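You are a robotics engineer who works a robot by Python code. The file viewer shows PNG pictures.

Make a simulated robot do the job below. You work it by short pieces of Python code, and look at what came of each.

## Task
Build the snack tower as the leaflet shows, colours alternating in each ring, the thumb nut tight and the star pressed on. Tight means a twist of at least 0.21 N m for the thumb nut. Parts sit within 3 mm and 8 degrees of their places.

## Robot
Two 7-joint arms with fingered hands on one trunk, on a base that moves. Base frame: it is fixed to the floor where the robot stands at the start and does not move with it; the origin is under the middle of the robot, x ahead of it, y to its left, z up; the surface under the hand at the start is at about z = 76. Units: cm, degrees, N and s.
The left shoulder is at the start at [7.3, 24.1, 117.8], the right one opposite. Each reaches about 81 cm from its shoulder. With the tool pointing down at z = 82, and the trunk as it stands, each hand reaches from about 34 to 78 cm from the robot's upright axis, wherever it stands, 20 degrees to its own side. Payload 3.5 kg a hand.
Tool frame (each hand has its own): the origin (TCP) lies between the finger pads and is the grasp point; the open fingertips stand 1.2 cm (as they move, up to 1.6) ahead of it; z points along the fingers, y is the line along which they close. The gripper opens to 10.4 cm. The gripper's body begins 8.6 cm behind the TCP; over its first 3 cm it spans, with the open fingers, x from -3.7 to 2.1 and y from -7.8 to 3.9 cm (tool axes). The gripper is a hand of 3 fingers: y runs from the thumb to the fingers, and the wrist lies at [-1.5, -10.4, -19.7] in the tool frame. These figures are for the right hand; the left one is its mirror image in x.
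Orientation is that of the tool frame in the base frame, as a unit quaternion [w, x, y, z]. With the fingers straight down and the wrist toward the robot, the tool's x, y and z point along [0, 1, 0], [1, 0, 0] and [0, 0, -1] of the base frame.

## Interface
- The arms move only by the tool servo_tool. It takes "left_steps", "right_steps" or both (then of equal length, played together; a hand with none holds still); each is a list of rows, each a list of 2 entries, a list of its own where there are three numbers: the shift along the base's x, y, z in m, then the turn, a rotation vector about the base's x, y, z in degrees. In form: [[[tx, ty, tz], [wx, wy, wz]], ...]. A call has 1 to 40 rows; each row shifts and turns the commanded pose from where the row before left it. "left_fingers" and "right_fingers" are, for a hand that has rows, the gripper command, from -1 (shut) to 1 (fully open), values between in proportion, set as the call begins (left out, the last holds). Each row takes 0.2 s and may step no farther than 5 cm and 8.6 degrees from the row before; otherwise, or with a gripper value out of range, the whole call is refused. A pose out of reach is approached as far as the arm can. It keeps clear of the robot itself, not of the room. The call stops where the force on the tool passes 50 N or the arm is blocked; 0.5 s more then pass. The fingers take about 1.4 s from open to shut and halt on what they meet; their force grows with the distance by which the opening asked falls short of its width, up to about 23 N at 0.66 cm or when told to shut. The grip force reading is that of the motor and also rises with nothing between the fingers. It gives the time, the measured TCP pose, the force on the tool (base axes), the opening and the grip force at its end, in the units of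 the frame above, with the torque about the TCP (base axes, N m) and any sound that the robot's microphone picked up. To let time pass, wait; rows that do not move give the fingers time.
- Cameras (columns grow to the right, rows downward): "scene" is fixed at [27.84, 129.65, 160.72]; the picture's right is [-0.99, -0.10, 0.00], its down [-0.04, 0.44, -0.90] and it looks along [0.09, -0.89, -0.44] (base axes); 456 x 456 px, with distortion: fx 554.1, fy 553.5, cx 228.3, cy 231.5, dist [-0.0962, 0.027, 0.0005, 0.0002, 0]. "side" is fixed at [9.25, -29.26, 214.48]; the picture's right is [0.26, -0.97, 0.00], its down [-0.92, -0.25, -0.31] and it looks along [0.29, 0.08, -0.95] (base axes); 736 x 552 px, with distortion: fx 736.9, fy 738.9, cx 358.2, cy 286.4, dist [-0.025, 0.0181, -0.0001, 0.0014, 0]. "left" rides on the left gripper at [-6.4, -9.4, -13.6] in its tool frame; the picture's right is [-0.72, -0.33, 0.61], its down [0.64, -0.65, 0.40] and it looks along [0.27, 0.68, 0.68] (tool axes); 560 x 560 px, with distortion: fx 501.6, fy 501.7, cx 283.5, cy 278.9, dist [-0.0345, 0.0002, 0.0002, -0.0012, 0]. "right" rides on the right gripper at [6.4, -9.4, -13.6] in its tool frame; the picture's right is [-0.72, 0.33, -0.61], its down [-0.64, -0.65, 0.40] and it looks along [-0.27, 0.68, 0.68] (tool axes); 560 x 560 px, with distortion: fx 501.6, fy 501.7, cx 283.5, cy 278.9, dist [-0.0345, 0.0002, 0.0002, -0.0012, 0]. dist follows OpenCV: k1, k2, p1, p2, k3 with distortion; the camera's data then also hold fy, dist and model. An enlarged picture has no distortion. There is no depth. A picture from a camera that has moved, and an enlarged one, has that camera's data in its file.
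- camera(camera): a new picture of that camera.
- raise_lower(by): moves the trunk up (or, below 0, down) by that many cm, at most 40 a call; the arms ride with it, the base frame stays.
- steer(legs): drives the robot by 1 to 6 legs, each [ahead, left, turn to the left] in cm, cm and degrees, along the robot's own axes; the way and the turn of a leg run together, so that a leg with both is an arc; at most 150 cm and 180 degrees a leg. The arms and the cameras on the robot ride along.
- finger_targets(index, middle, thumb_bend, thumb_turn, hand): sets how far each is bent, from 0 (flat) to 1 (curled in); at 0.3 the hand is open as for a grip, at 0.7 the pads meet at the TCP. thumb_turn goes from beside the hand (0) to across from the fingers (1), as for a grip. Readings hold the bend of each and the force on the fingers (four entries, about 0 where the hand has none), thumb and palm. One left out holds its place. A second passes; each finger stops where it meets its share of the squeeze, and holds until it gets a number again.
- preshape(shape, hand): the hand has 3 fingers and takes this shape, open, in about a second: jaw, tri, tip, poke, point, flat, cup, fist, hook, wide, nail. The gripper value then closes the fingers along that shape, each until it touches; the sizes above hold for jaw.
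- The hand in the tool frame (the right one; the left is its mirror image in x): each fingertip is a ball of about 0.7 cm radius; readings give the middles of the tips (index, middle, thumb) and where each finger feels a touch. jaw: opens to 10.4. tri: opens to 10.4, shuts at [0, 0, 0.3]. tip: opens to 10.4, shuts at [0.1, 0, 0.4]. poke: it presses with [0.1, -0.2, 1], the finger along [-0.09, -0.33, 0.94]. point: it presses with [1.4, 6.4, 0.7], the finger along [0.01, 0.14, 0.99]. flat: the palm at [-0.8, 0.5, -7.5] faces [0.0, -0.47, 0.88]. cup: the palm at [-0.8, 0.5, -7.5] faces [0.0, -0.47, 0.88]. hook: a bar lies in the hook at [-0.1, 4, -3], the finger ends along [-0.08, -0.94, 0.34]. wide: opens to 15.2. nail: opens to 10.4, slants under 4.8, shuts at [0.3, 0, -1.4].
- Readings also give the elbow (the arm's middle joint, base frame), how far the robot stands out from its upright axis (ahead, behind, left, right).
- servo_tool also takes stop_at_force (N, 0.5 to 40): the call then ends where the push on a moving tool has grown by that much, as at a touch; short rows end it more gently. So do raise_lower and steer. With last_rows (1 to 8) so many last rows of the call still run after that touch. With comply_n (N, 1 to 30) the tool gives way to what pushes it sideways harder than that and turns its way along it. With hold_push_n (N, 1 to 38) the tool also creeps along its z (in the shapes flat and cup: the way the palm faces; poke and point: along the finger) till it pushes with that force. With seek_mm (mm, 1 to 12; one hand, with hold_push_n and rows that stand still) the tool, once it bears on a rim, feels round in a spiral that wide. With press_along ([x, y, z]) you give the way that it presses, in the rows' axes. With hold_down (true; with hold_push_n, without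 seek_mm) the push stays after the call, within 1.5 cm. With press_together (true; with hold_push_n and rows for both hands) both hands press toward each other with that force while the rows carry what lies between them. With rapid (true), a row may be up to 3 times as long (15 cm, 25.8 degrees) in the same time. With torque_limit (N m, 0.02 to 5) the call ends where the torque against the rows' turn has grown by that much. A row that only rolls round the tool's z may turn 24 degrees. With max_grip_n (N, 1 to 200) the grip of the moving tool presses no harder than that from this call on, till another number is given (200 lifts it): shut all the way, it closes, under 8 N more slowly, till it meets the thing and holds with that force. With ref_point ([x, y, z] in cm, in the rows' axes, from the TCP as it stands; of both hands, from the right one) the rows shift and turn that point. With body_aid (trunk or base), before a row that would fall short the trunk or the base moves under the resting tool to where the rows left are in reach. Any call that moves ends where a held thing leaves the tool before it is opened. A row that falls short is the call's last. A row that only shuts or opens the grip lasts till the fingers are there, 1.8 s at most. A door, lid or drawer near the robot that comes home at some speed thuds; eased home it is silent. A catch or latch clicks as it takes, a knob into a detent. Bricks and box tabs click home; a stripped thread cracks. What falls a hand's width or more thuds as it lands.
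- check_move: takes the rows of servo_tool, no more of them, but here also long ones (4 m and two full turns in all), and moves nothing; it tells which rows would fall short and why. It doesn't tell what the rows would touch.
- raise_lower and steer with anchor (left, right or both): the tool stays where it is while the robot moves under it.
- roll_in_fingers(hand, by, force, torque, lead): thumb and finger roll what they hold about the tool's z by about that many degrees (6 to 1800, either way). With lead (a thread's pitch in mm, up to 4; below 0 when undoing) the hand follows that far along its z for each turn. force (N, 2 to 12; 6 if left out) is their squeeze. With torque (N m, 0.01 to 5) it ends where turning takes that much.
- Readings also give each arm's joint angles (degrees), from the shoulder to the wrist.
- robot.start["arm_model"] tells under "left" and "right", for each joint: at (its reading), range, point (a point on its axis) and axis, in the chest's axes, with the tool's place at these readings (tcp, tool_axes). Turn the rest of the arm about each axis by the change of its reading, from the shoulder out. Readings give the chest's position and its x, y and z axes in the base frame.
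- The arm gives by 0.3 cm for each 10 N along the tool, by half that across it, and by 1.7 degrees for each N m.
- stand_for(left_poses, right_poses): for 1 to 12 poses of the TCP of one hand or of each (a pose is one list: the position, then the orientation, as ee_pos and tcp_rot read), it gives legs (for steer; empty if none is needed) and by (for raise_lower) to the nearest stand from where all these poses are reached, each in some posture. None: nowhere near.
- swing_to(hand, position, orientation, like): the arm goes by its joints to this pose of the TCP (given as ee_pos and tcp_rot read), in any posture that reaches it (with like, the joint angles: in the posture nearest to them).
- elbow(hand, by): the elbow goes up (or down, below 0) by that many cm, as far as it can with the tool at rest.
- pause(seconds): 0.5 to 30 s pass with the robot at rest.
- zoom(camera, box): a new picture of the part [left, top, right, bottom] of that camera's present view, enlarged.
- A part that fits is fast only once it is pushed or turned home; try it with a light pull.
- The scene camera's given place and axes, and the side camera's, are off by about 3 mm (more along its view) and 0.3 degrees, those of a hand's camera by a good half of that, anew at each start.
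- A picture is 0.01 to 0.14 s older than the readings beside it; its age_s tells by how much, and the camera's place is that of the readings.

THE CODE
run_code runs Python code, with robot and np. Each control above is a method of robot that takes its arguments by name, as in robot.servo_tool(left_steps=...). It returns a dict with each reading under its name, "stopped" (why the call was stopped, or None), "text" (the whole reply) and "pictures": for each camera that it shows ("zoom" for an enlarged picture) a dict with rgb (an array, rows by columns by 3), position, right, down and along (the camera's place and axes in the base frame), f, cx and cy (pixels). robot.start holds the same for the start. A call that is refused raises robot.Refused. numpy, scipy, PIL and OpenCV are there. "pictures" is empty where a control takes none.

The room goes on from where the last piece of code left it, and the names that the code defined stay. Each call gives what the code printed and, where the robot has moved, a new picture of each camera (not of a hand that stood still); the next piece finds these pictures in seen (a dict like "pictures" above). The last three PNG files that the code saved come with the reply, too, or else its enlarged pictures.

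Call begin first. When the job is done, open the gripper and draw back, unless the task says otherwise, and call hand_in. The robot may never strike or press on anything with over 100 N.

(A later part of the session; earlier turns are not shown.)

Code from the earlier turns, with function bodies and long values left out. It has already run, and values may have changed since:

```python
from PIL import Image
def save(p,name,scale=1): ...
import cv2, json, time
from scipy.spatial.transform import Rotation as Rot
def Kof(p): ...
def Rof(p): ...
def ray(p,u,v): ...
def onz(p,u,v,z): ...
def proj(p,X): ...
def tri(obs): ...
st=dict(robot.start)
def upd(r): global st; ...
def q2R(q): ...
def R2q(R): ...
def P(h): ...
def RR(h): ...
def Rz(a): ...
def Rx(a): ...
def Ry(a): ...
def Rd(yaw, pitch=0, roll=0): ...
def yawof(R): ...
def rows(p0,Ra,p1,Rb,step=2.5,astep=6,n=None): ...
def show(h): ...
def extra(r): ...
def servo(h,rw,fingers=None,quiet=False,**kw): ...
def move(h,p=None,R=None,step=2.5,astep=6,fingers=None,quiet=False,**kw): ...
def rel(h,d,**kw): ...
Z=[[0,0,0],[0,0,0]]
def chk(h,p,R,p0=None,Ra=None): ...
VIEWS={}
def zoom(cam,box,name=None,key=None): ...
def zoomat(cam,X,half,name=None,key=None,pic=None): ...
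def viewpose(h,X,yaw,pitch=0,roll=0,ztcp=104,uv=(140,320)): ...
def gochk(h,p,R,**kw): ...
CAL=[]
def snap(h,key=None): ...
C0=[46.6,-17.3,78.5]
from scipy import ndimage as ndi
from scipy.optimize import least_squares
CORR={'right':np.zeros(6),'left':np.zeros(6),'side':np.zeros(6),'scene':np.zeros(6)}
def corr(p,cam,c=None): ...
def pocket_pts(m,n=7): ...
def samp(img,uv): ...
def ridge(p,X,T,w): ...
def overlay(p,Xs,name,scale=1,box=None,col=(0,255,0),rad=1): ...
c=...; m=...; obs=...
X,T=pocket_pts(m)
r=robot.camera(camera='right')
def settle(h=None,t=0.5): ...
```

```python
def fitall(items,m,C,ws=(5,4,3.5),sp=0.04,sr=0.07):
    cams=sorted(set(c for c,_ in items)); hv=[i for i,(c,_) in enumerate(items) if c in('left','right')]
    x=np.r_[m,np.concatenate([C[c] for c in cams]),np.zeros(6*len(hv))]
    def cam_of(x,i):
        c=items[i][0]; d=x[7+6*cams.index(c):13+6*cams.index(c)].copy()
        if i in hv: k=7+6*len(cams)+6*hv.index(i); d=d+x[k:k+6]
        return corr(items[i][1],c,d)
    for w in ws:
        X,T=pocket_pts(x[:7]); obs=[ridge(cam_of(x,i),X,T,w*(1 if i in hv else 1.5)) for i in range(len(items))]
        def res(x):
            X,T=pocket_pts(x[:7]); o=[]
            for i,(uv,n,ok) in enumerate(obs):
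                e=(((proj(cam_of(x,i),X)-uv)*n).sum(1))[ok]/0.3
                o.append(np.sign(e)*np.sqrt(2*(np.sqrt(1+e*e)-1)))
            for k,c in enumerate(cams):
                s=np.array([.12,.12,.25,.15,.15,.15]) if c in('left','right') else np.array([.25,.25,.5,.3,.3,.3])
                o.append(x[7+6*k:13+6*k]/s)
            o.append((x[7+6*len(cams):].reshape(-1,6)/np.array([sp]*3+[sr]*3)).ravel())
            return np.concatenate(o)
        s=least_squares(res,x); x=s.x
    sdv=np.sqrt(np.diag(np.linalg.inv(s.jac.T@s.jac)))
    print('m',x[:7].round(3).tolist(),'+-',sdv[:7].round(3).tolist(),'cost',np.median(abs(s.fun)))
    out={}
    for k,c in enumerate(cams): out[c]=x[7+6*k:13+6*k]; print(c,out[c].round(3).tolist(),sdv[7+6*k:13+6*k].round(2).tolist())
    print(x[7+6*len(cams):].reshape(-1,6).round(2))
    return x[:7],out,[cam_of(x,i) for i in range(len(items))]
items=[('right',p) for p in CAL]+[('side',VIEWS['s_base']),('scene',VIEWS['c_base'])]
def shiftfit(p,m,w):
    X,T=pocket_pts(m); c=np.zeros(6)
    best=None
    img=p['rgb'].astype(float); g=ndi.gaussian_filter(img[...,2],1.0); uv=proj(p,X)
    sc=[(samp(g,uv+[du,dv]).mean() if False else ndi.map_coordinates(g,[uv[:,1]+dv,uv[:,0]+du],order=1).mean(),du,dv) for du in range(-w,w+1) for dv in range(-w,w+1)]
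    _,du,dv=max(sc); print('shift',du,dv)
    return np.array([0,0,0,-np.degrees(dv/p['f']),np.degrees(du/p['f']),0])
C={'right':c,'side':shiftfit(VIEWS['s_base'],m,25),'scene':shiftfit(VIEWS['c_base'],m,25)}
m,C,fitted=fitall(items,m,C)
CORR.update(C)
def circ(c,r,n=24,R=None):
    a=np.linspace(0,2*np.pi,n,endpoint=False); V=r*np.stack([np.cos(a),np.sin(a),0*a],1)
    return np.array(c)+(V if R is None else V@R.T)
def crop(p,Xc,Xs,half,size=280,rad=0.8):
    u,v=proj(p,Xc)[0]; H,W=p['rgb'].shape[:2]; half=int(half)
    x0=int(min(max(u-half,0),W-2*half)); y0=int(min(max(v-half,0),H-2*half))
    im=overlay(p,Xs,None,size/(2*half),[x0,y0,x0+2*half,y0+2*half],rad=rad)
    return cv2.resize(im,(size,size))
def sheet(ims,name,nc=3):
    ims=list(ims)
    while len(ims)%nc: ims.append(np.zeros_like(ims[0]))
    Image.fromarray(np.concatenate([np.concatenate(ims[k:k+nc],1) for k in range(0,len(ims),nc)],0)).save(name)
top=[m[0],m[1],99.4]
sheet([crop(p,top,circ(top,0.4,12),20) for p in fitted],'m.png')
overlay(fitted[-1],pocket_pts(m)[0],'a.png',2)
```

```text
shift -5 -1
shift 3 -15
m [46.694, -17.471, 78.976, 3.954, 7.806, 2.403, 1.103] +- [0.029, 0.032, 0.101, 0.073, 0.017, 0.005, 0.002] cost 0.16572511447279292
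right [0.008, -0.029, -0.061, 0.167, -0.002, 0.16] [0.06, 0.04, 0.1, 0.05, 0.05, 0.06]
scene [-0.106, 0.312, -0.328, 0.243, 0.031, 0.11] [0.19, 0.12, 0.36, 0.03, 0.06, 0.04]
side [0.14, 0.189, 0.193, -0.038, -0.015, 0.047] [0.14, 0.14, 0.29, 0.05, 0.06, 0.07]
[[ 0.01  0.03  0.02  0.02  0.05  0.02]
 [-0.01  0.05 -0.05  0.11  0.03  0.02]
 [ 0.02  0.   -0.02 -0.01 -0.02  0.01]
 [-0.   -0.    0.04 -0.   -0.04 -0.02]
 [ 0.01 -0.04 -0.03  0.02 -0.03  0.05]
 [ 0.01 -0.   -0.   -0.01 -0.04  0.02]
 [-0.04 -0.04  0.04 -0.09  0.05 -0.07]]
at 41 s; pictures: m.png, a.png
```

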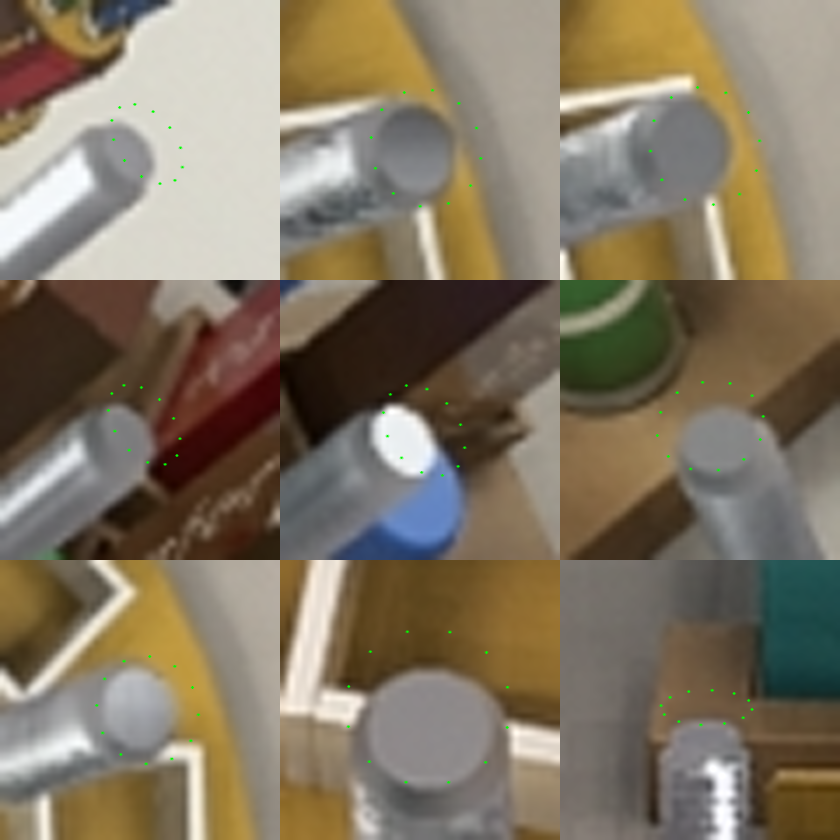

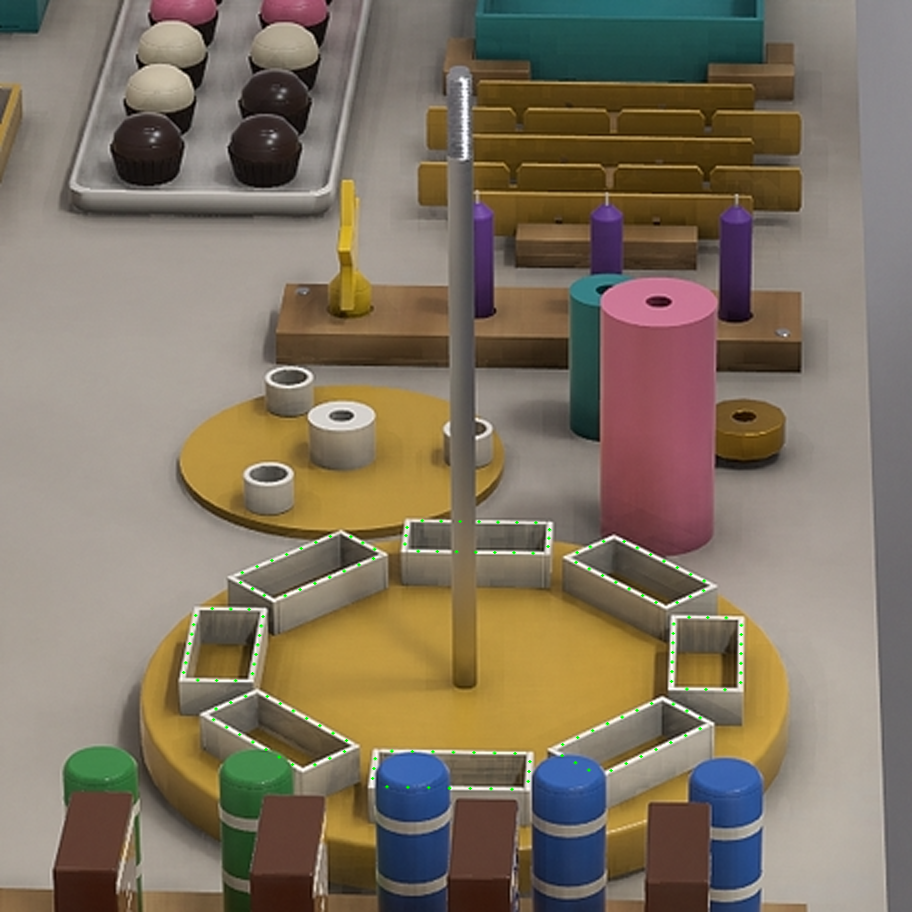

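```python
BASE=m.copy(); CX,CY=m[0],m[1]
def zc(cam,X,half,name=None,key=None):
    base=VIEWS['s_full'] if cam=='side' else VIEWS['c_full'] if cam=='scene' else robot.camera(camera=cam)['pictures'][cam]
    z=corr(zoomat(cam,X,half,name,None,corr(base,cam)),cam)
    if key: VIEWS[key]=z
    return z
def edges(p,X,T,w,thr=4,sig=0.7):
    img=np.stack([ndi.gaussian_filter(p['rgb'][...,k].astype(float),sig) for k in range(3)],-1)
    uv=proj(p,X); t=proj(p,X+0.02*T)-uv; t/=np.linalg.norm(t,axis=1)[:,None]+1e-9; n=np.stack([-t[:,1],t[:,0]],1)
    s=np.arange(-w,w+.01,0.2); Q=uv[:,None,:]+s[None,:,None]*n[:,None,:]
    pr=np.stack([samp(img[...,k],Q) for k in range(3)],-1)
    g=np.linalg.norm(np.gradient(pr,0.2,axis=1),axis=2)
    k=g.argmax(1); H,W=img.shape[:2]
    ok=(k>0)&(k<len(s)-1)&(g.max(1)>thr)&(uv[:,0]>w)&(uv[:,0]<W-w)&(uv[:,1]>w)&(uv[:,1]<H-w)
    return uv+s[k][:,None]*n,n,ok
def fitmodel(fun,x0,views,ws=(8,5,3,2),prior=None,thr=4,pr=True):
    # fun(x,view)->X,T
    x=np.array(x0,float); x00=x.copy()
    for w in ws:
        obs=[edges(p,*fun(x,p),w,thr) for p in views]
        def res(x):
            o=[(((proj(p,fun(x,p)[0])-uv)*n).sum(1))[ok] for p,(uv,n,ok) in zip(views,obs)]
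            if prior is not None: o.append((x-x00)/np.array(prior)*0.5)
            return np.concatenate(o)
        s=least_squares(res,x,loss='cauchy',f_scale=max(0.5,w/5)); x=s.x
    if pr: print(x.round(3).tolist(),'med px %.2f'%np.median(abs(s.fun)),[int(o[2].sum()) for o in obs])
    return x
def circT(c,r,n=32,R=None):
    a=np.linspace(0,2*np.pi,n,endpoint=False); V=np.stack([np.cos(a),np.sin(a),0*a],1); T=np.stack([-np.sin(a),np.cos(a),0*a],1)
    if R is not None: V=V@R.T;T=T@R.T
    return np.array(c)+r*V,T
def cat(*L): return np.concatenate([l[0] for l in L]),np.concatenate([l[1] for l in L])
def annulus(x,p=None): return cat(circT(x[:3],x[3]),circT(x[:3],x[4],16))
sp=zc('side',[46,-37,78],50,'a.png','s_parts'); cp=zc('scene',[47,-37,80],38,'b.png','c_parts')
save(cp,'b.png',2)
```

```text
at 41 s; pictures: a.png, b.png
```

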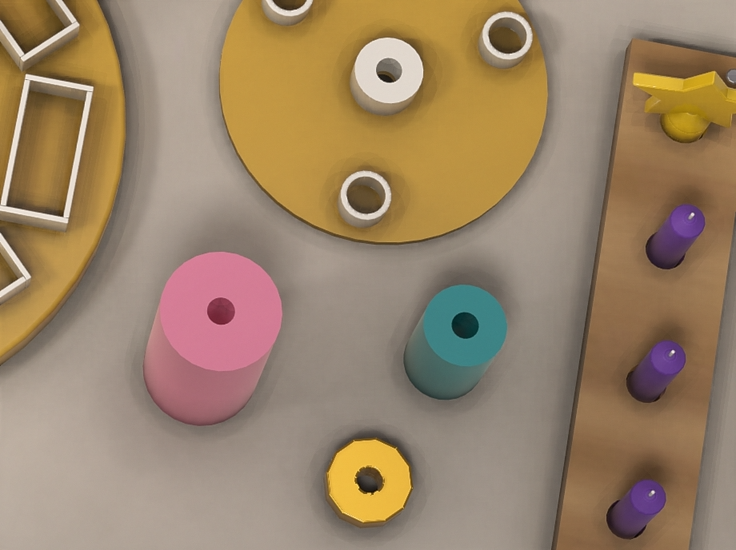

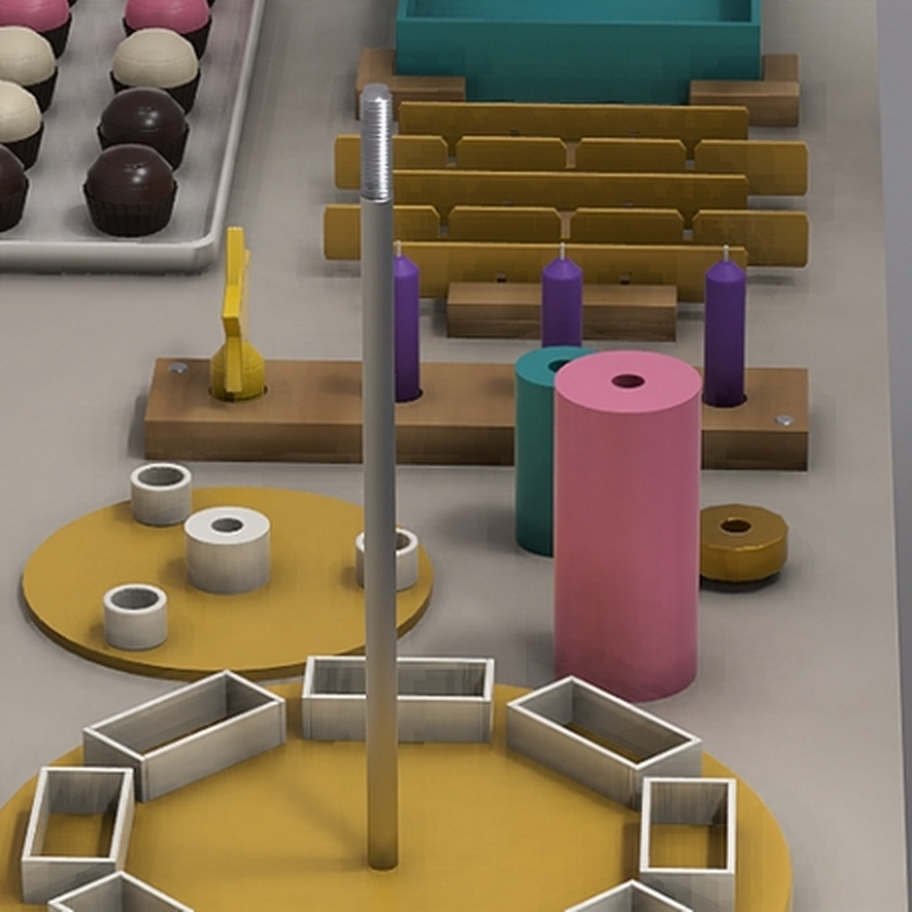

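```python
def t2(a,b,s=2): 
    X,e=tri([(sp,*a),(cp,(b[0]+.5)/s-.5,(b[1]+.5)/s-.5)]); return X,round(e[0],3)
pk,e=t2((221,311),(627,380)); print('pink',pk,e)
tl,e=t2((465,325),(561,366)); print('teal',tl,e)
nt,e=t2((369,480),(735,525)); print('nut',nt,e)
hb,e=t2((389,70),(227,525)); print('hub',hb,e)
for a,b in [((365,196),(386,543)),((507,38),(161,476))]: print('cup',t2(a,b))
for a,b in [((690,214),(399,243)),((672,351),(562,243)),((652,489),(726,246))]: print('wick',t2(a,b))
PINK=fitmodel(annulus,[*pk,2,.46],[sp,cp],ws=(5,3,2))
TEAL=fitmodel(annulus,[*tl,1.4,.46],[sp],ws=(5,3,2),prior=[1,1,.001,1,1])
HUB2=fitmodel(annulus,[*hb,1.2,.44],[sp,cp],ws=(5,3,2))
print('pink in hand views'); fitmodel(annulus,PINK,[fitted[0],fitted[2]],ws=(3,2))
# rod top and base top
rt=fitmodel(lambda x,p:circT(x[:3],x[3],16),[CX,CY,99.15,.3],fitted[:8],ws=(2,1.5,1.5))
bs=zc('side',[CX,CY,78],60); bc=zc('scene',[CX,CY,80],40)
print('rod base',tri([(cp,383/2,866/2),(fitted[7],*proj(fitted[7],[CX,CY,77.5])[0])]))
print('table from pink foot',[ (z,proj(cp,[PINK[0]-0.2,PINK[1]+2,z])[0]*2+.5) for z in(75.8,76,76.2)])
print('base top',[ (z,proj(cp,[CX,CY+.4,z])[0]*2+.5) for z in(77.4,77.5,77.6)])
overlay(cp,np.concatenate([annulus(PINK)[0],circ([*PINK[:2],76],2),annulus(TEAL)[0],circ([*TEAL[:2],76],1.4),annulus(HUB2)[0],circ([*HUB2[:2],76.3],5.5,60),circ(nt,1.5),circ(nt-[0,0,1],1.5),circ([CX,CY,77.5],.4,10),circ([CX,CY,77.5],10.2,90),circ(rt[:3],.3,8)]),'a.png',2.5)
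```

```text
pink [ 41.79 -32.33  84.7 ] 0.027
teal [ 44.35 -40.41  81.27] 0.045
nut [ 39.23 -38.76  77.32] 0.018
hub [ 53.43 -36.11  77.88] 0.003
cup (array([ 48.92, -36.36,  77.42]), 0.022)
cup (array([ 55.85, -39.88,  77.46]), 0.044)
wick (array([ 49.81, -46.79,  82.05]), 0.004)
wick (array([ 45.03, -47.16,  82.11]), 0.005)
wick (array([ 40.28, -47.47,  82.11]), 0.034)
[41.775, -32.315, 84.695, 1.996, 0.453] med px 0.18 [48, 48]
[44.306, -40.393, 81.272, 1.397, 0.452] med px 0.02 [48]
[53.428, -36.093, 77.885, 1.2, 0.45] med px 0.02 [48, 48]
pink in hand views
[41.782, -32.303, 84.722, 1.997, 0.446] med px 0.04 [44, 35]
[46.69, -17.48, 99.179, 0.304] med px 0.32 [13, 14, 11, 14, 16, 14, 15, 15]
rod base (array([ 46.68, -17.48,  77.59]), [0.009615497491645216, 0.009615497491647874])
table from pink foot [(75.8, array([626.45, 706.19])), (76, array([626.51, 699.72])), (76.2, array([626.57, 693.25]))]
base top [(77.4, array([381.38, 880.88])), (77.5, array([381.35, 877.47])), (77.6, array([381.32, 874.05]))]
at 41 s; pictures: a.png
```

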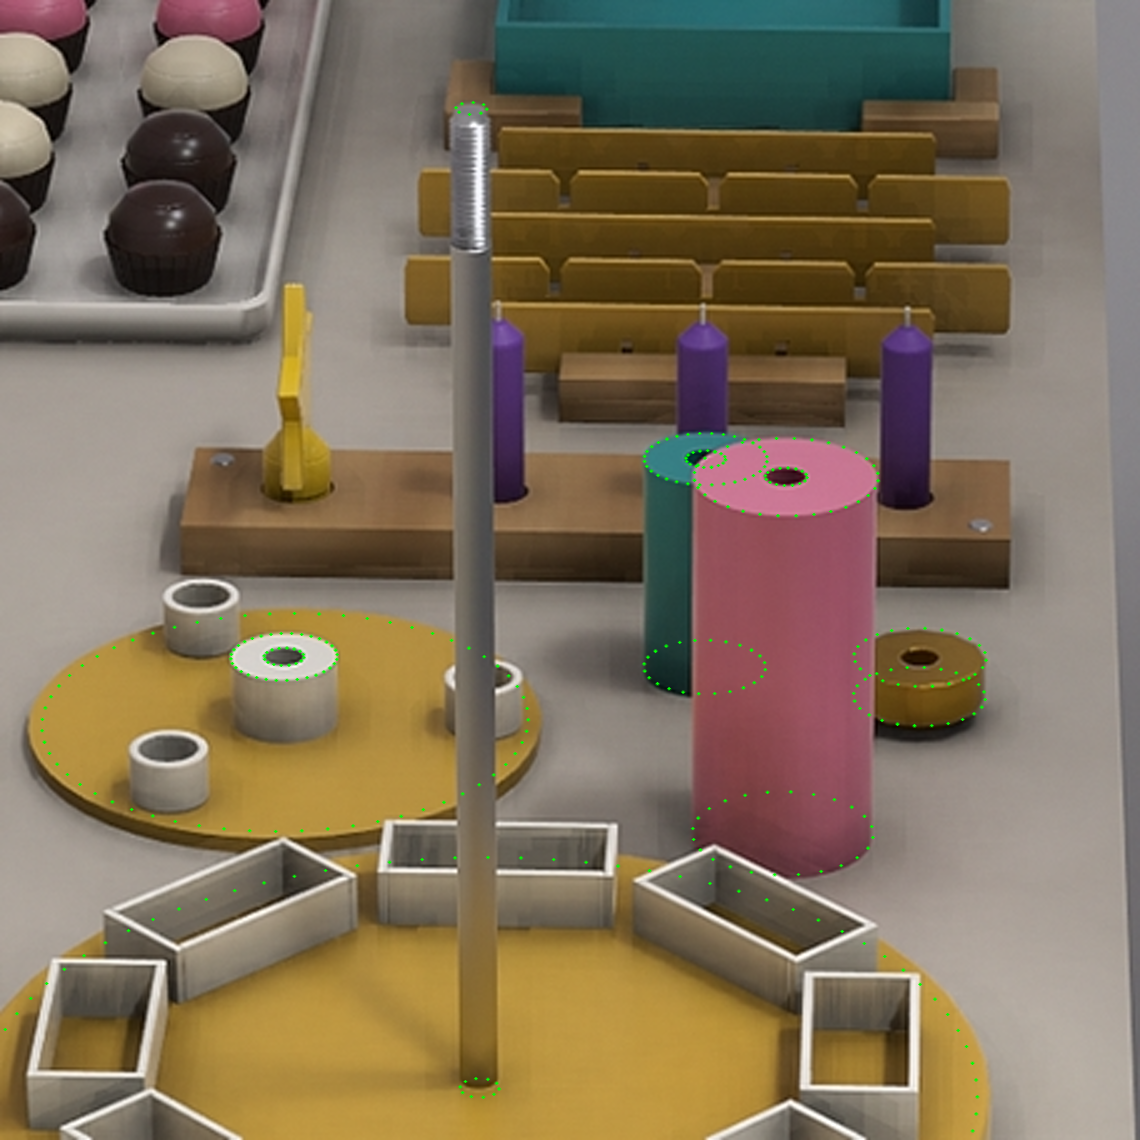

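```python
TIPS={}
ims=[]
for shp in ['jaw','tri','tip','nail']:
    upd(robot.preshape(shape=shp,hand='right')); TIPS[shp]=[]
    for g in [0.5,0.0,-0.2,-0.4,-0.6,-0.8]:
        r=upd(robot.servo_tool(right_steps=[Z]*4,right_fingers=g)); 
        TIPS[shp].append((g,st['right_finger_gap'],np.array(st['right_fingertips'])))
        print(shp,g,st['right_finger_gap'],st['right_fingertips'],st['right_bend'])
        if g==-0.6:
            z=zc('scene',P('right')+[-4,0,9],45); ims.append(z['rgb'].astype(np.uint8))
            ims.append(cv2.resize(robot.camera(camera='right')['pictures']['right']['rgb'].astype(np.uint8),(456,456)))
upd(robot.preshape(shape='jaw',hand='right'))
sheet(ims,'m.png',4)
```

```text
jaw 0.5 7.69 [[0.69, 4.62, 0.36], [-1.04, 4.58, 0.46], [-0.1, -4.74, 0.2]] [0.4, 0.4, 0.41, 0.99]
jaw 0.0 5.2 [[0.6, 3.32, 0.36], [-1.15, 3.31, 0.39], [-0.03, -3.34, 0.34]] [0.5, 0.5, 0.5, 1.0]
jaw -0.2 4.15 [[0.68, 2.82, 0.38], [-1.08, 2.78, 0.36], [-0.03, -2.77, 0.26]] [0.54, 0.54, 0.53, 1.0]
jaw -0.4 3.16 [[0.65, 2.17, 0.36], [-1.14, 2.13, 0.38], [0.04, -2.47, 0.33]] [0.58, 0.59, 0.58, 1.0]
jaw -0.6 1.97 [[0.56, 1.71, 0.43], [-1.11, 1.81, 0.41], [-0.02, -1.76, 0.34]] [0.62, 0.62, 0.62, 1.0]
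jaw -0.8 0.89 [[0.54, 1.21, 0.37], [-1.09, 1.21, 0.36], [-0.1, -1.21, 0.31]] [0.66, 0.66, 0.67, 1.0]
tri 0.5 7.74 [[0.89, 4.63, 0.35], [-0.93, 4.58, 0.33], [0.03, -4.7, 0.26]] [0.4, 0.4, 0.4, 0.99]
tri 0.0 5.27 [[0.86, 3.32, 0.36], [-0.9, 3.33, 0.39], [-0.02, -3.43, 0.27]] [0.5, 0.5, 0.5, 1.0]
tri -0.2 4.22 [[0.87, 2.8, 0.44], [-0.88, 2.82, 0.37], [0.01, -2.86, 0.28]] [0.54, 0.54, 0.54, 1.0]
tri -0.4 3.26 [[0.96, 2.11, 0.4], [-0.88, 2.12, 0.33], [0.0, -2.27, 0.3]] [0.58, 0.59, 0.57, 1.0]
tri -0.6 1.97 [[0.93, 1.72, 0.4], [-0.9, 1.72, 0.44], [0.02, -1.76, 0.23]] [0.62, 0.62, 0.62, 1.0]
tri -0.8 0.91 [[0.94, 1.18, 0.38], [-0.9, 1.3, 0.38], [-0.01, -1.38, 0.42]] [0.66, 0.66, 0.67, 1.0]
tip 0.5 8.08 [[0.07, 4.65, 0.56], [-0.93, -0.45, -4.71], [-0.01, -4.39, 0.28]] [0.38, 0.93, 0.43, 0.99]
tip 0.0 5.27 [[0.01, 3.29, 0.38], [-0.84, -0.41, -4.65], [0.02, -3.36, 0.33]] [0.49, 0.93, 0.51, 1.0]
tip -0.2 4.12 [[-0.04, 2.74, 0.4], [-0.84, -0.41, -4.65], [0.02, -2.9, 0.37]] [0.54, 0.93, 0.55, 1.0]
tip -0.4 3.23 [[0.07, 2.35, 0.37], [-0.84, -0.41, -4.65], [0.05, -2.32, 0.3]] [0.58, 0.93, 0.58, 1.0]
tip -0.6 2.07 [[0.01, 1.65, 0.4], [-0.84, -0.41, -4.65], [0.01, -1.85, 0.27]] [0.62, 0.93, 0.62, 1.0]
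tip -0.8 1.24 [[0.02, 1.11, 0.39], [-0.91, -0.4, -4.85], [0.04, -1.3, 0.3]] [0.67, 0.93, 0.65, 1.0]
nail 0.5 7.74 [[-0.05, 4.67, 0.4], [-0.91, -0.43, -4.69], [0.01, -4.58, 0.35]] [0.4, 0.93, 0.4, 0.99]
nail 0.0 5.18 [[0.02, 3.31, -1.13], [-0.91, -0.43, -4.69], [0.06, -3.27, -1.24]] [0.57, 0.93, 0.38, 1.0]
nail -0.2 4.16 [[0.12, 2.78, -1.33], [-0.91, -0.43, -4.69], [0.08, -2.8, -1.45]] [0.63, 0.93, 0.42, 1.0]
nail -0.4 3.04 [[0.22, 2.28, -1.2], [-0.91, -0.43, -4.69], [0.19, -2.25, -1.47]] [0.7, 0.93, 0.5, 1.0]
nail -0.6 2.1 [[0.23, 1.7, -1.4], [-0.91, -0.43, -4.69], [0.26, -1.79, -1.43]] [0.72, 0.93, 0.5, 1.0]
nail -0.8 1.02 [[0.33, 1.22, -1.45], [-0.91, -0.43, -4.69], [0.34, -1.35, -1.41]] [0.74, 0.93, 0.5, 1.0]
at 83 s; pictures: scene, right, side, m.png
```

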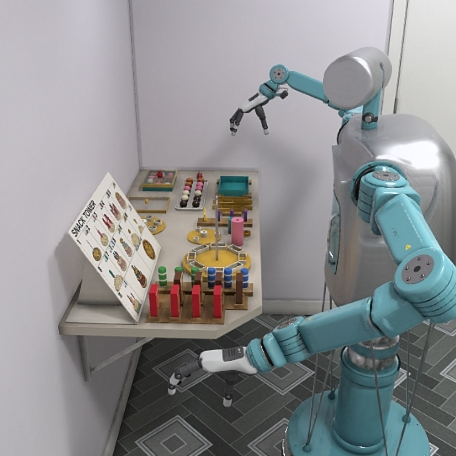

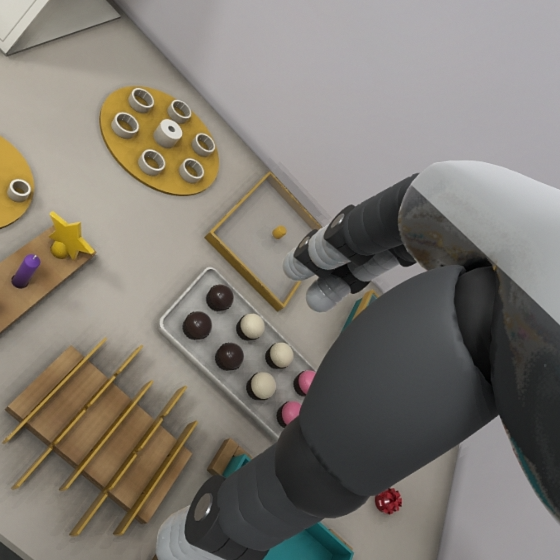

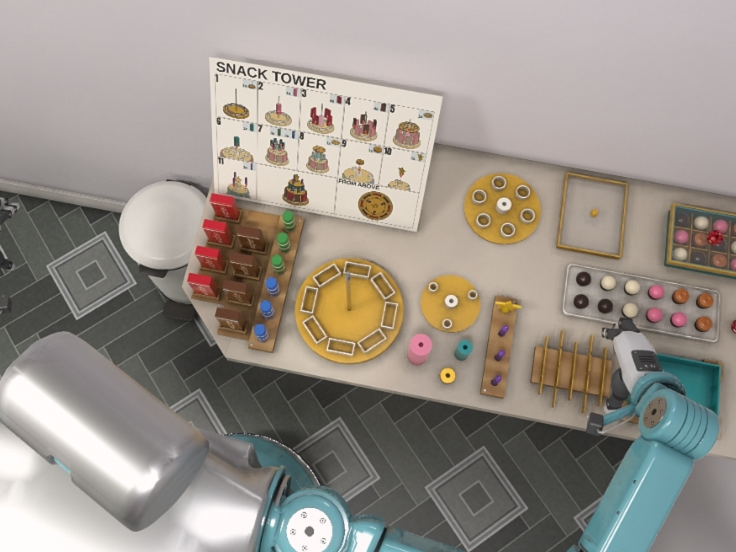

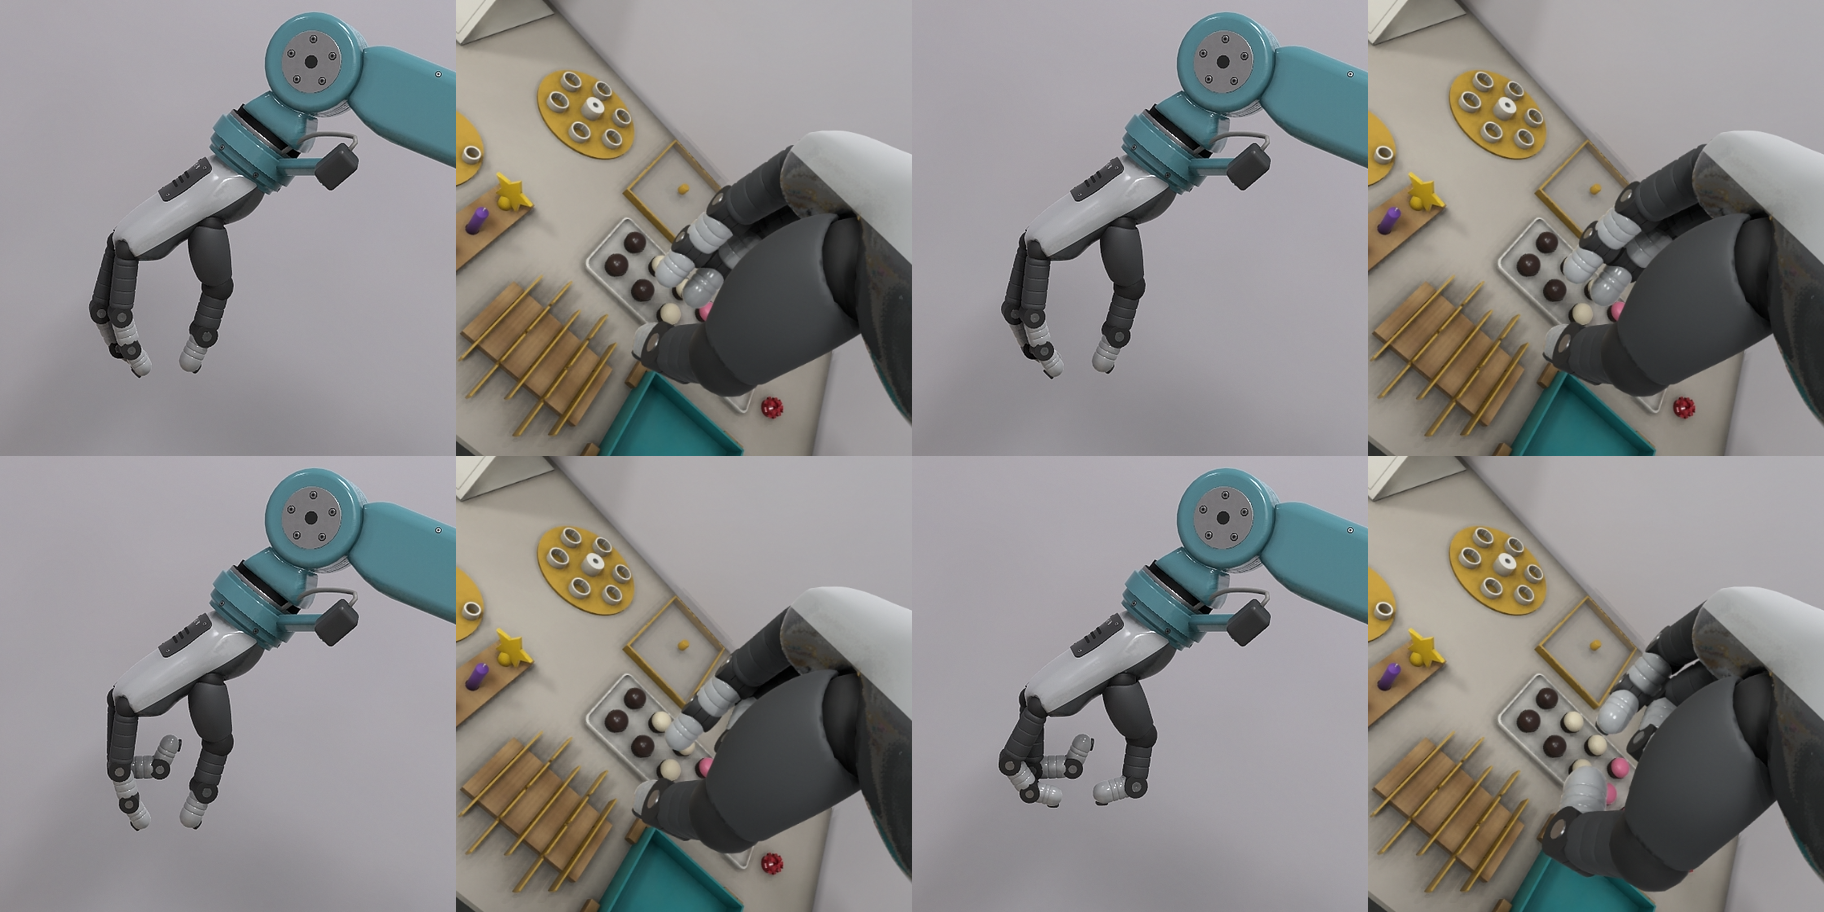

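```python
def G(gap): return float(np.clip((gap-5.2)/5.2,-1,1))
def pathrows(h,wps,step=8,astep=16):
    p,R=P(h),RR(h); rw=[]; idx=[]
    for p1,R1 in wps:
        rw+=rows(p,R,p1,R1,step,astep); idx.append(len(rw)); p,R=np.array(p1,float),R1
    return rw,idx
def chkp(h,wps,full=False):
    rw,idx=pathrows(h,wps)
    k=1
    while len(rw)>40: k*=1.5; rw,idx=pathrows(h,wps,8*k,16*k)
    t=robot.check_move(**{h+'_steps':rw})['text']
    ok=t.startswith('every row')
    return ok,(t if full else t.split('\n')[0])+('' if ok else ' idx '+str(idx))
GP=np.array([0,0,0.35])
def tcp_for(X,R,gp=GP): return np.array(X,float)-R@gp
for yaw in(-30,-10,10,30):
  for roll in (45,60):
    R=Rd(yaw,0,roll)
    w=[(tcp_for([PINK[0],PINK[1],z],R),R) for z in(95,82.3,108)]+[(tcp_for([CX,CY,z],R),R) for z in(108,83.9)]
    print(yaw,roll,chkp('right',w))
```

```text
-30 45 (False, 'right hand would fall short: row 11, 12, 13, 14, 15 (row 11: joint 4 at its end (1 is at the shoulder); short by 4.9 cm and 0.0 degrees; another posture of the arm reaches the last pose; with body_aid the robot looks for a place from which the rows are in reach) idx [4, 6, 10, 12, 16]')
-30 60 (False, 'right hand would fall short: row 12, 13, 14, 15, 17 (row 12: joint 4 at its end (1 is at the shoulder); short by 4.9 cm and 0.0 degrees; another posture of the arm reaches the last pose; with body_aid the robot looks for a place from which the rows are in reach) idx [5, 7, 11, 13, 17]')
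-10 45 (False, 'right hand would fall short: row 6 (row 6: joint 3, 5 at its end (1 is at the shoulder); short by 2.8 cm and 0.0 degrees; another posture of the arm reaches the last pose; with body_aid the robot looks for a place from which the rows are in reach) idx [4, 6, 10, 12, 16]')
-10 60 (False, 'right hand would fall short: row 5, 6, 7 (row 5: joint 3, 5 at its end (1 is at the shoulder); short by 2.7 cm and 0.0 degrees; another posture of the arm reaches the last pose; with body_aid the robot looks for a place from which the rows are in reach) idx [4, 6, 10, 12, 16]')
10 45 (True, 'every row is in reach')
10 60 (False, 'right hand would fall short: row 4, 5, 6, 7, 8 (row 4: joint 5 at its end (1 is at the shoulder); short by 0.6 cm and 1.0 degrees; another posture of the arm reaches the last pose; with body_aid the robot looks for a place from which the rows are in reach) idx [4, 6, 10, 12, 16]')
30 45 (True, 'every row is in reach')
30 60 (True, 'every row is in reach')
at 83 s; pictures: scene, right, side
```

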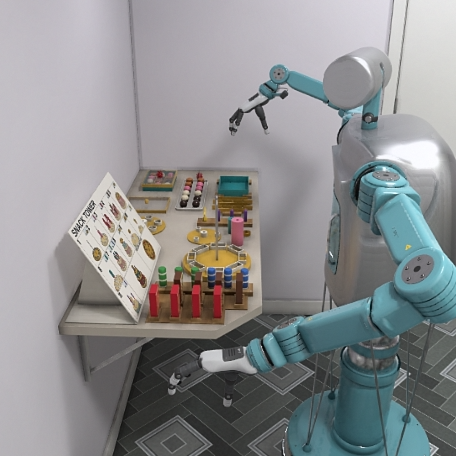

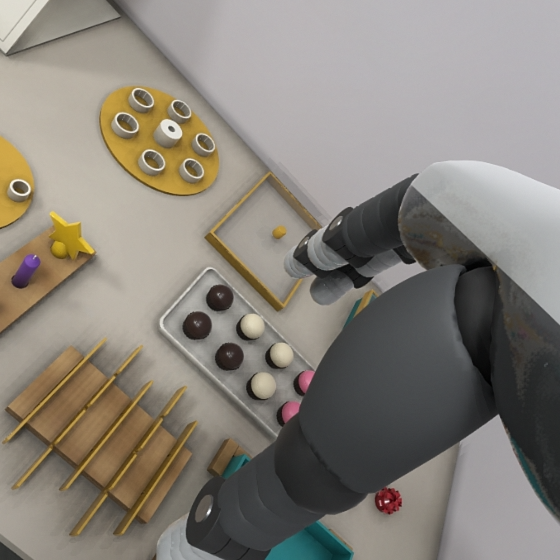

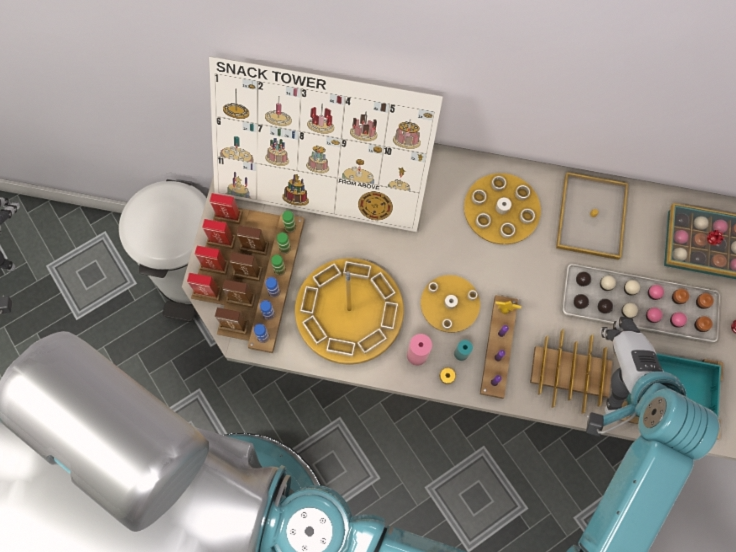

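```python
def err(h,p,R):
    return np.array(p)-P(h),Rot.from_matrix(R@RR(h).T).as_rotvec(degrees=True)
def fine(h,p,R,tol=0.04,atol=0.2,n=4,pr=True,**kw):
    for i in range(n+1):
        settle(); d,w=err(h,p,R)
        if (np.linalg.norm(d)<tol and np.linalg.norm(w)<atol) or i==n: break
        if np.linalg.norm(d)>1.0: print('fine: too far',d); break
        r=upd(robot.servo_tool(**{h+'_steps':[[(d/100).tolist(),w.tolist()],Z]},**kw))
        if r['stopped']: print('stopped',r['stopped']); break
    if pr: print('fine',i,'err',d.round(3).tolist(),w.round(2).tolist(),'pos',P(h),'F',st[h+'_force'])
def extra(r):
    keys=('time_s','left_','right_','trunk travel','robot x','stands out','chest ','at ','right joints allow','left joints allow')
    for l in r['text'].split('\n'):
        if not l.startswith(keys): print('  >',l)
def go(h,p,R,f=False,**kw):
    ok,t=chkp(h,[(p,R)])
    if not ok: raise RuntimeError('NOT MOVED '+t)
    kw.setdefault('quiet',True)
    r=move(h,p,R,**kw)
    if r['stopped']: raise RuntimeError('stopped '+str(r['stopped']))
    if f: fine(h,p,R)
    else: settle()
    return r
upd(robot.preshape(shape='tri',hand='right'))
Rp=Rd(25,0,45)
go('right',tcp_for([PINK[0],PINK[1],100],Rp),Rp,fingers=G(6.0))
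go('right',tcp_for([PINK[0],PINK[1],88],Rp),Rp,f=True)
print(st['right_joint angles'],st['right_fingertips'])
def tipsw(h): return P(h)+np.array(st[h+'_fingertips'])@RR(h).T
print(tipsw('right'))
def tipcirc(p,h,r=0.7):
    o=[]
    for c in tipsw(h):
        d=c-np.array(p['position']); d/=np.linalg.norm(d); a=np.cross(d,[0.3,0.2,1]); a/=np.linalg.norm(a); b=np.cross(d,a)
        o.append(circ(c,r,16,np.stack([a,b,d],1)))
    return np.concatenate(o)
a=zc('side',P('right'),46); b=zc('scene',P('right'),38)
overlay(a,tipcirc(a,'right'),'a.png'); overlay(b,tipcirc(b,'right'),'b.png',1.6)
hc=corr(snap('right'),'right'); overlay(hc,np.concatenate([tipcirc(hc,'right'),annulus(PINK)[0]]),'c.png',1.5)
```

```text
fine 4 err [-0.06, 0.081, 0.017] [0.03, 0.07, 0.1] pos [ 41.94 -32.62  88.23] F [-0.6, -0.7, 0.2]
[80.7, 80.9, -100.9, 92.8, 153.4, -46.4, -39.5] [[0.9, 3.7, 0.42], [-0.95, 3.62, 0.36], [-0.03, -3.84, 0.29]]
[[ 44.9  -30.22  88.57]
 [ 45.4  -31.47  87.31]
 [ 38.38 -34.07  88.  ]]
at 94 s; pictures: scene, right, side, a.png, b.png, c.png
```

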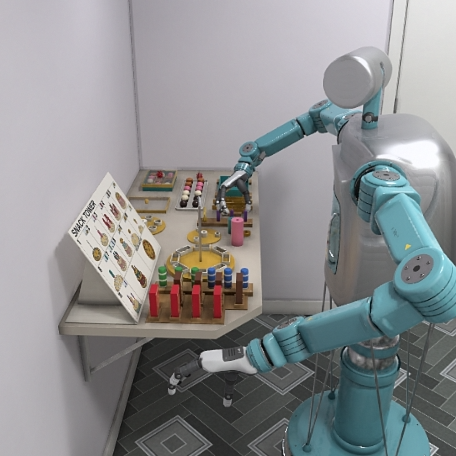

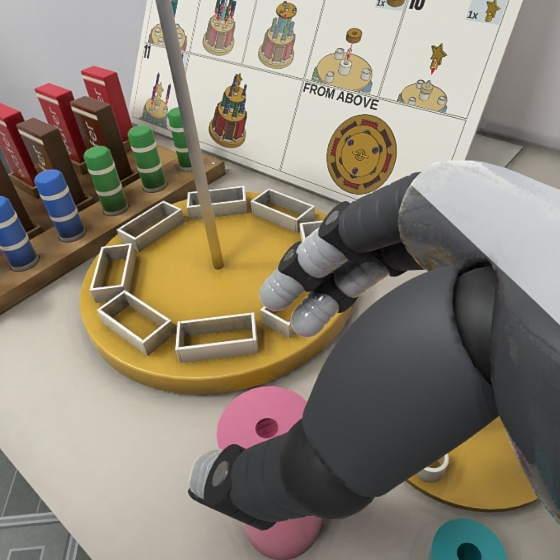

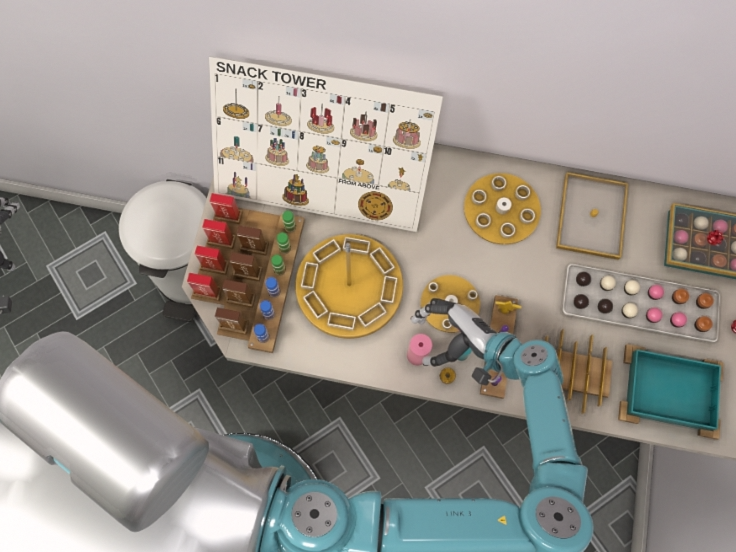

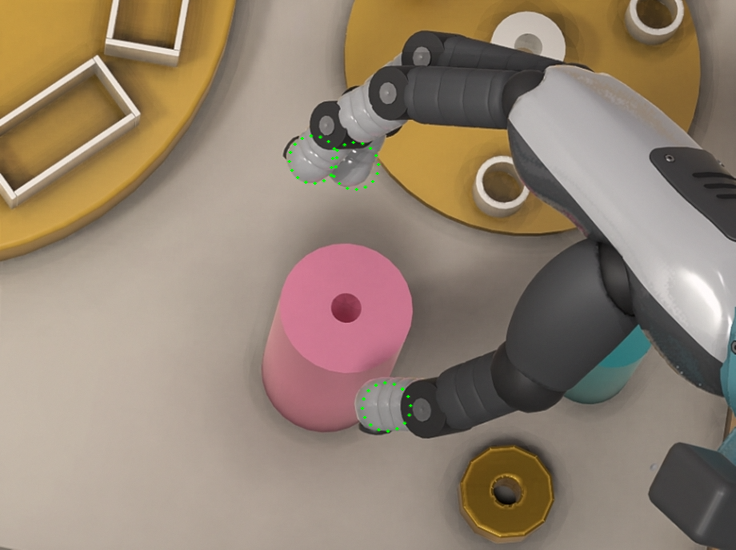

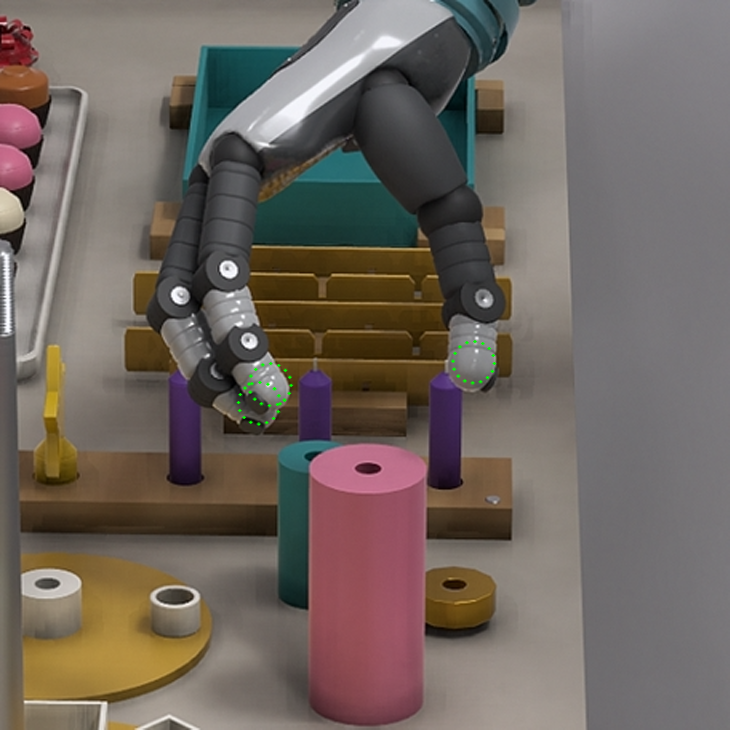

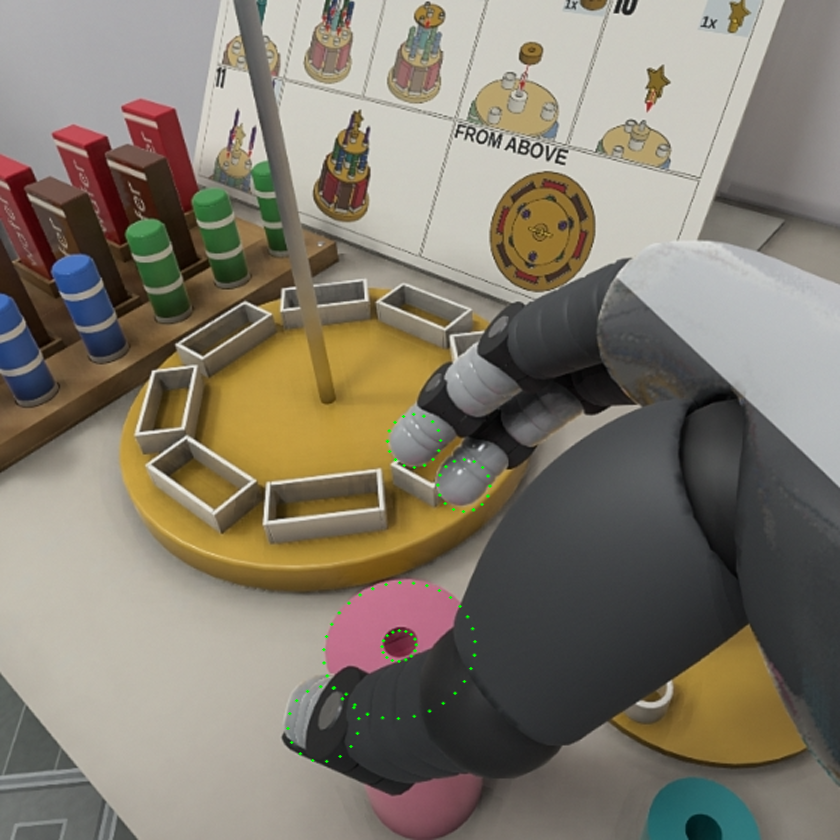

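```python
now=robot.camera(camera='side')['pictures']['side']
d=np.abs(now['rgb'].astype(float)-VIEWS['s_full']['rgb'].astype(float)).max(2)
Image.fromarray(np.clip(d*3,0,255).astype(np.uint8)).save('c.png')
def fitbase(views,m0,ws=(8,5,3.5),pr=True):
    m=np.array(m0,float)
    for w in ws:
        X,T=pocket_pts(m); obs=[ridge(p,X,T,w) for p in views]
        def res(x):
            mm=m.copy(); mm[[0,1,3]]=x; X,T=pocket_pts(mm)
            return np.concatenate([(((proj(p,X)-uv)*n).sum(1))[ok] for p,(uv,n,ok) in zip(views,obs)])
        s=least_squares(res,m[[0,1,3]],loss='cauchy',f_scale=max(.4,w/6)); m[[0,1,3]]=s.x
    if pr: print('base',m[[0,1,3]].round(3).tolist(),'med px %.2f'%np.median(abs(s.fun)),[int(o[2].sum()) for o in obs])
    return m
g0=onz(corr(now,'side'),349.5,285,77.6); print(g0)
a=zc('side',g0,60,None)
def coarse(p,m0,dx=1.0,dyaw=12):
    g=ndi.gaussian_filter(p['rgb'][...,2].astype(float),2.0); best=(-1,)
    for yaw in np.arange(-dyaw,dyaw+.1,1.5):
        mm=np.array(m0,float); mm[3]+=yaw; X,_=pocket_pts(mm,4)
        for ddx in np.arange(-dx,dx+.01,.12):
            for ddy in np.arange(-dx,dx+.01,.12):
                uv=proj(p,X+[ddx,ddy,0]); sc=ndi.map_coordinates(g,[uv[:,1],uv[:,0]],order=1).mean()
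                if sc>best[0]: best=(sc,ddx,ddy,yaw)
    mm=np.array(m0,float); mm[[0,1,3]]+=best[1:]; return mm
m0=BASE.copy(); m0[:2]=g0[:2]; m0=coarse(a,m0,.6); m1=fitbase([a],m0)
b=zc('scene',[m1[0],m1[1],87],48); fitbase([b],m1,(4,3)); fitbase([hc],m1,(4,3))
print('shift',m1[[0,1,3]]-BASE[[0,1,3]])
overlay(a,pocket_pts(m1)[0],'a.png'); overlay(b,np.concatenate([pocket_pts(m1)[0],circ([m1[0],m1[1],99.2],.3,8)]),'b.png',1.6)
```

```text
[ 51.42 -16.25  77.6 ]
base [51.568, -16.12, 4.781] med px 0.05 [158]
base [51.568, -16.116, 4.783] med px 0.06 [142]
base [51.673, -16.103, 4.74] med px 0.10 [124]
shift [4.87 1.35 0.83]
at 94 s; pictures: c.png, a.png, b.png
```

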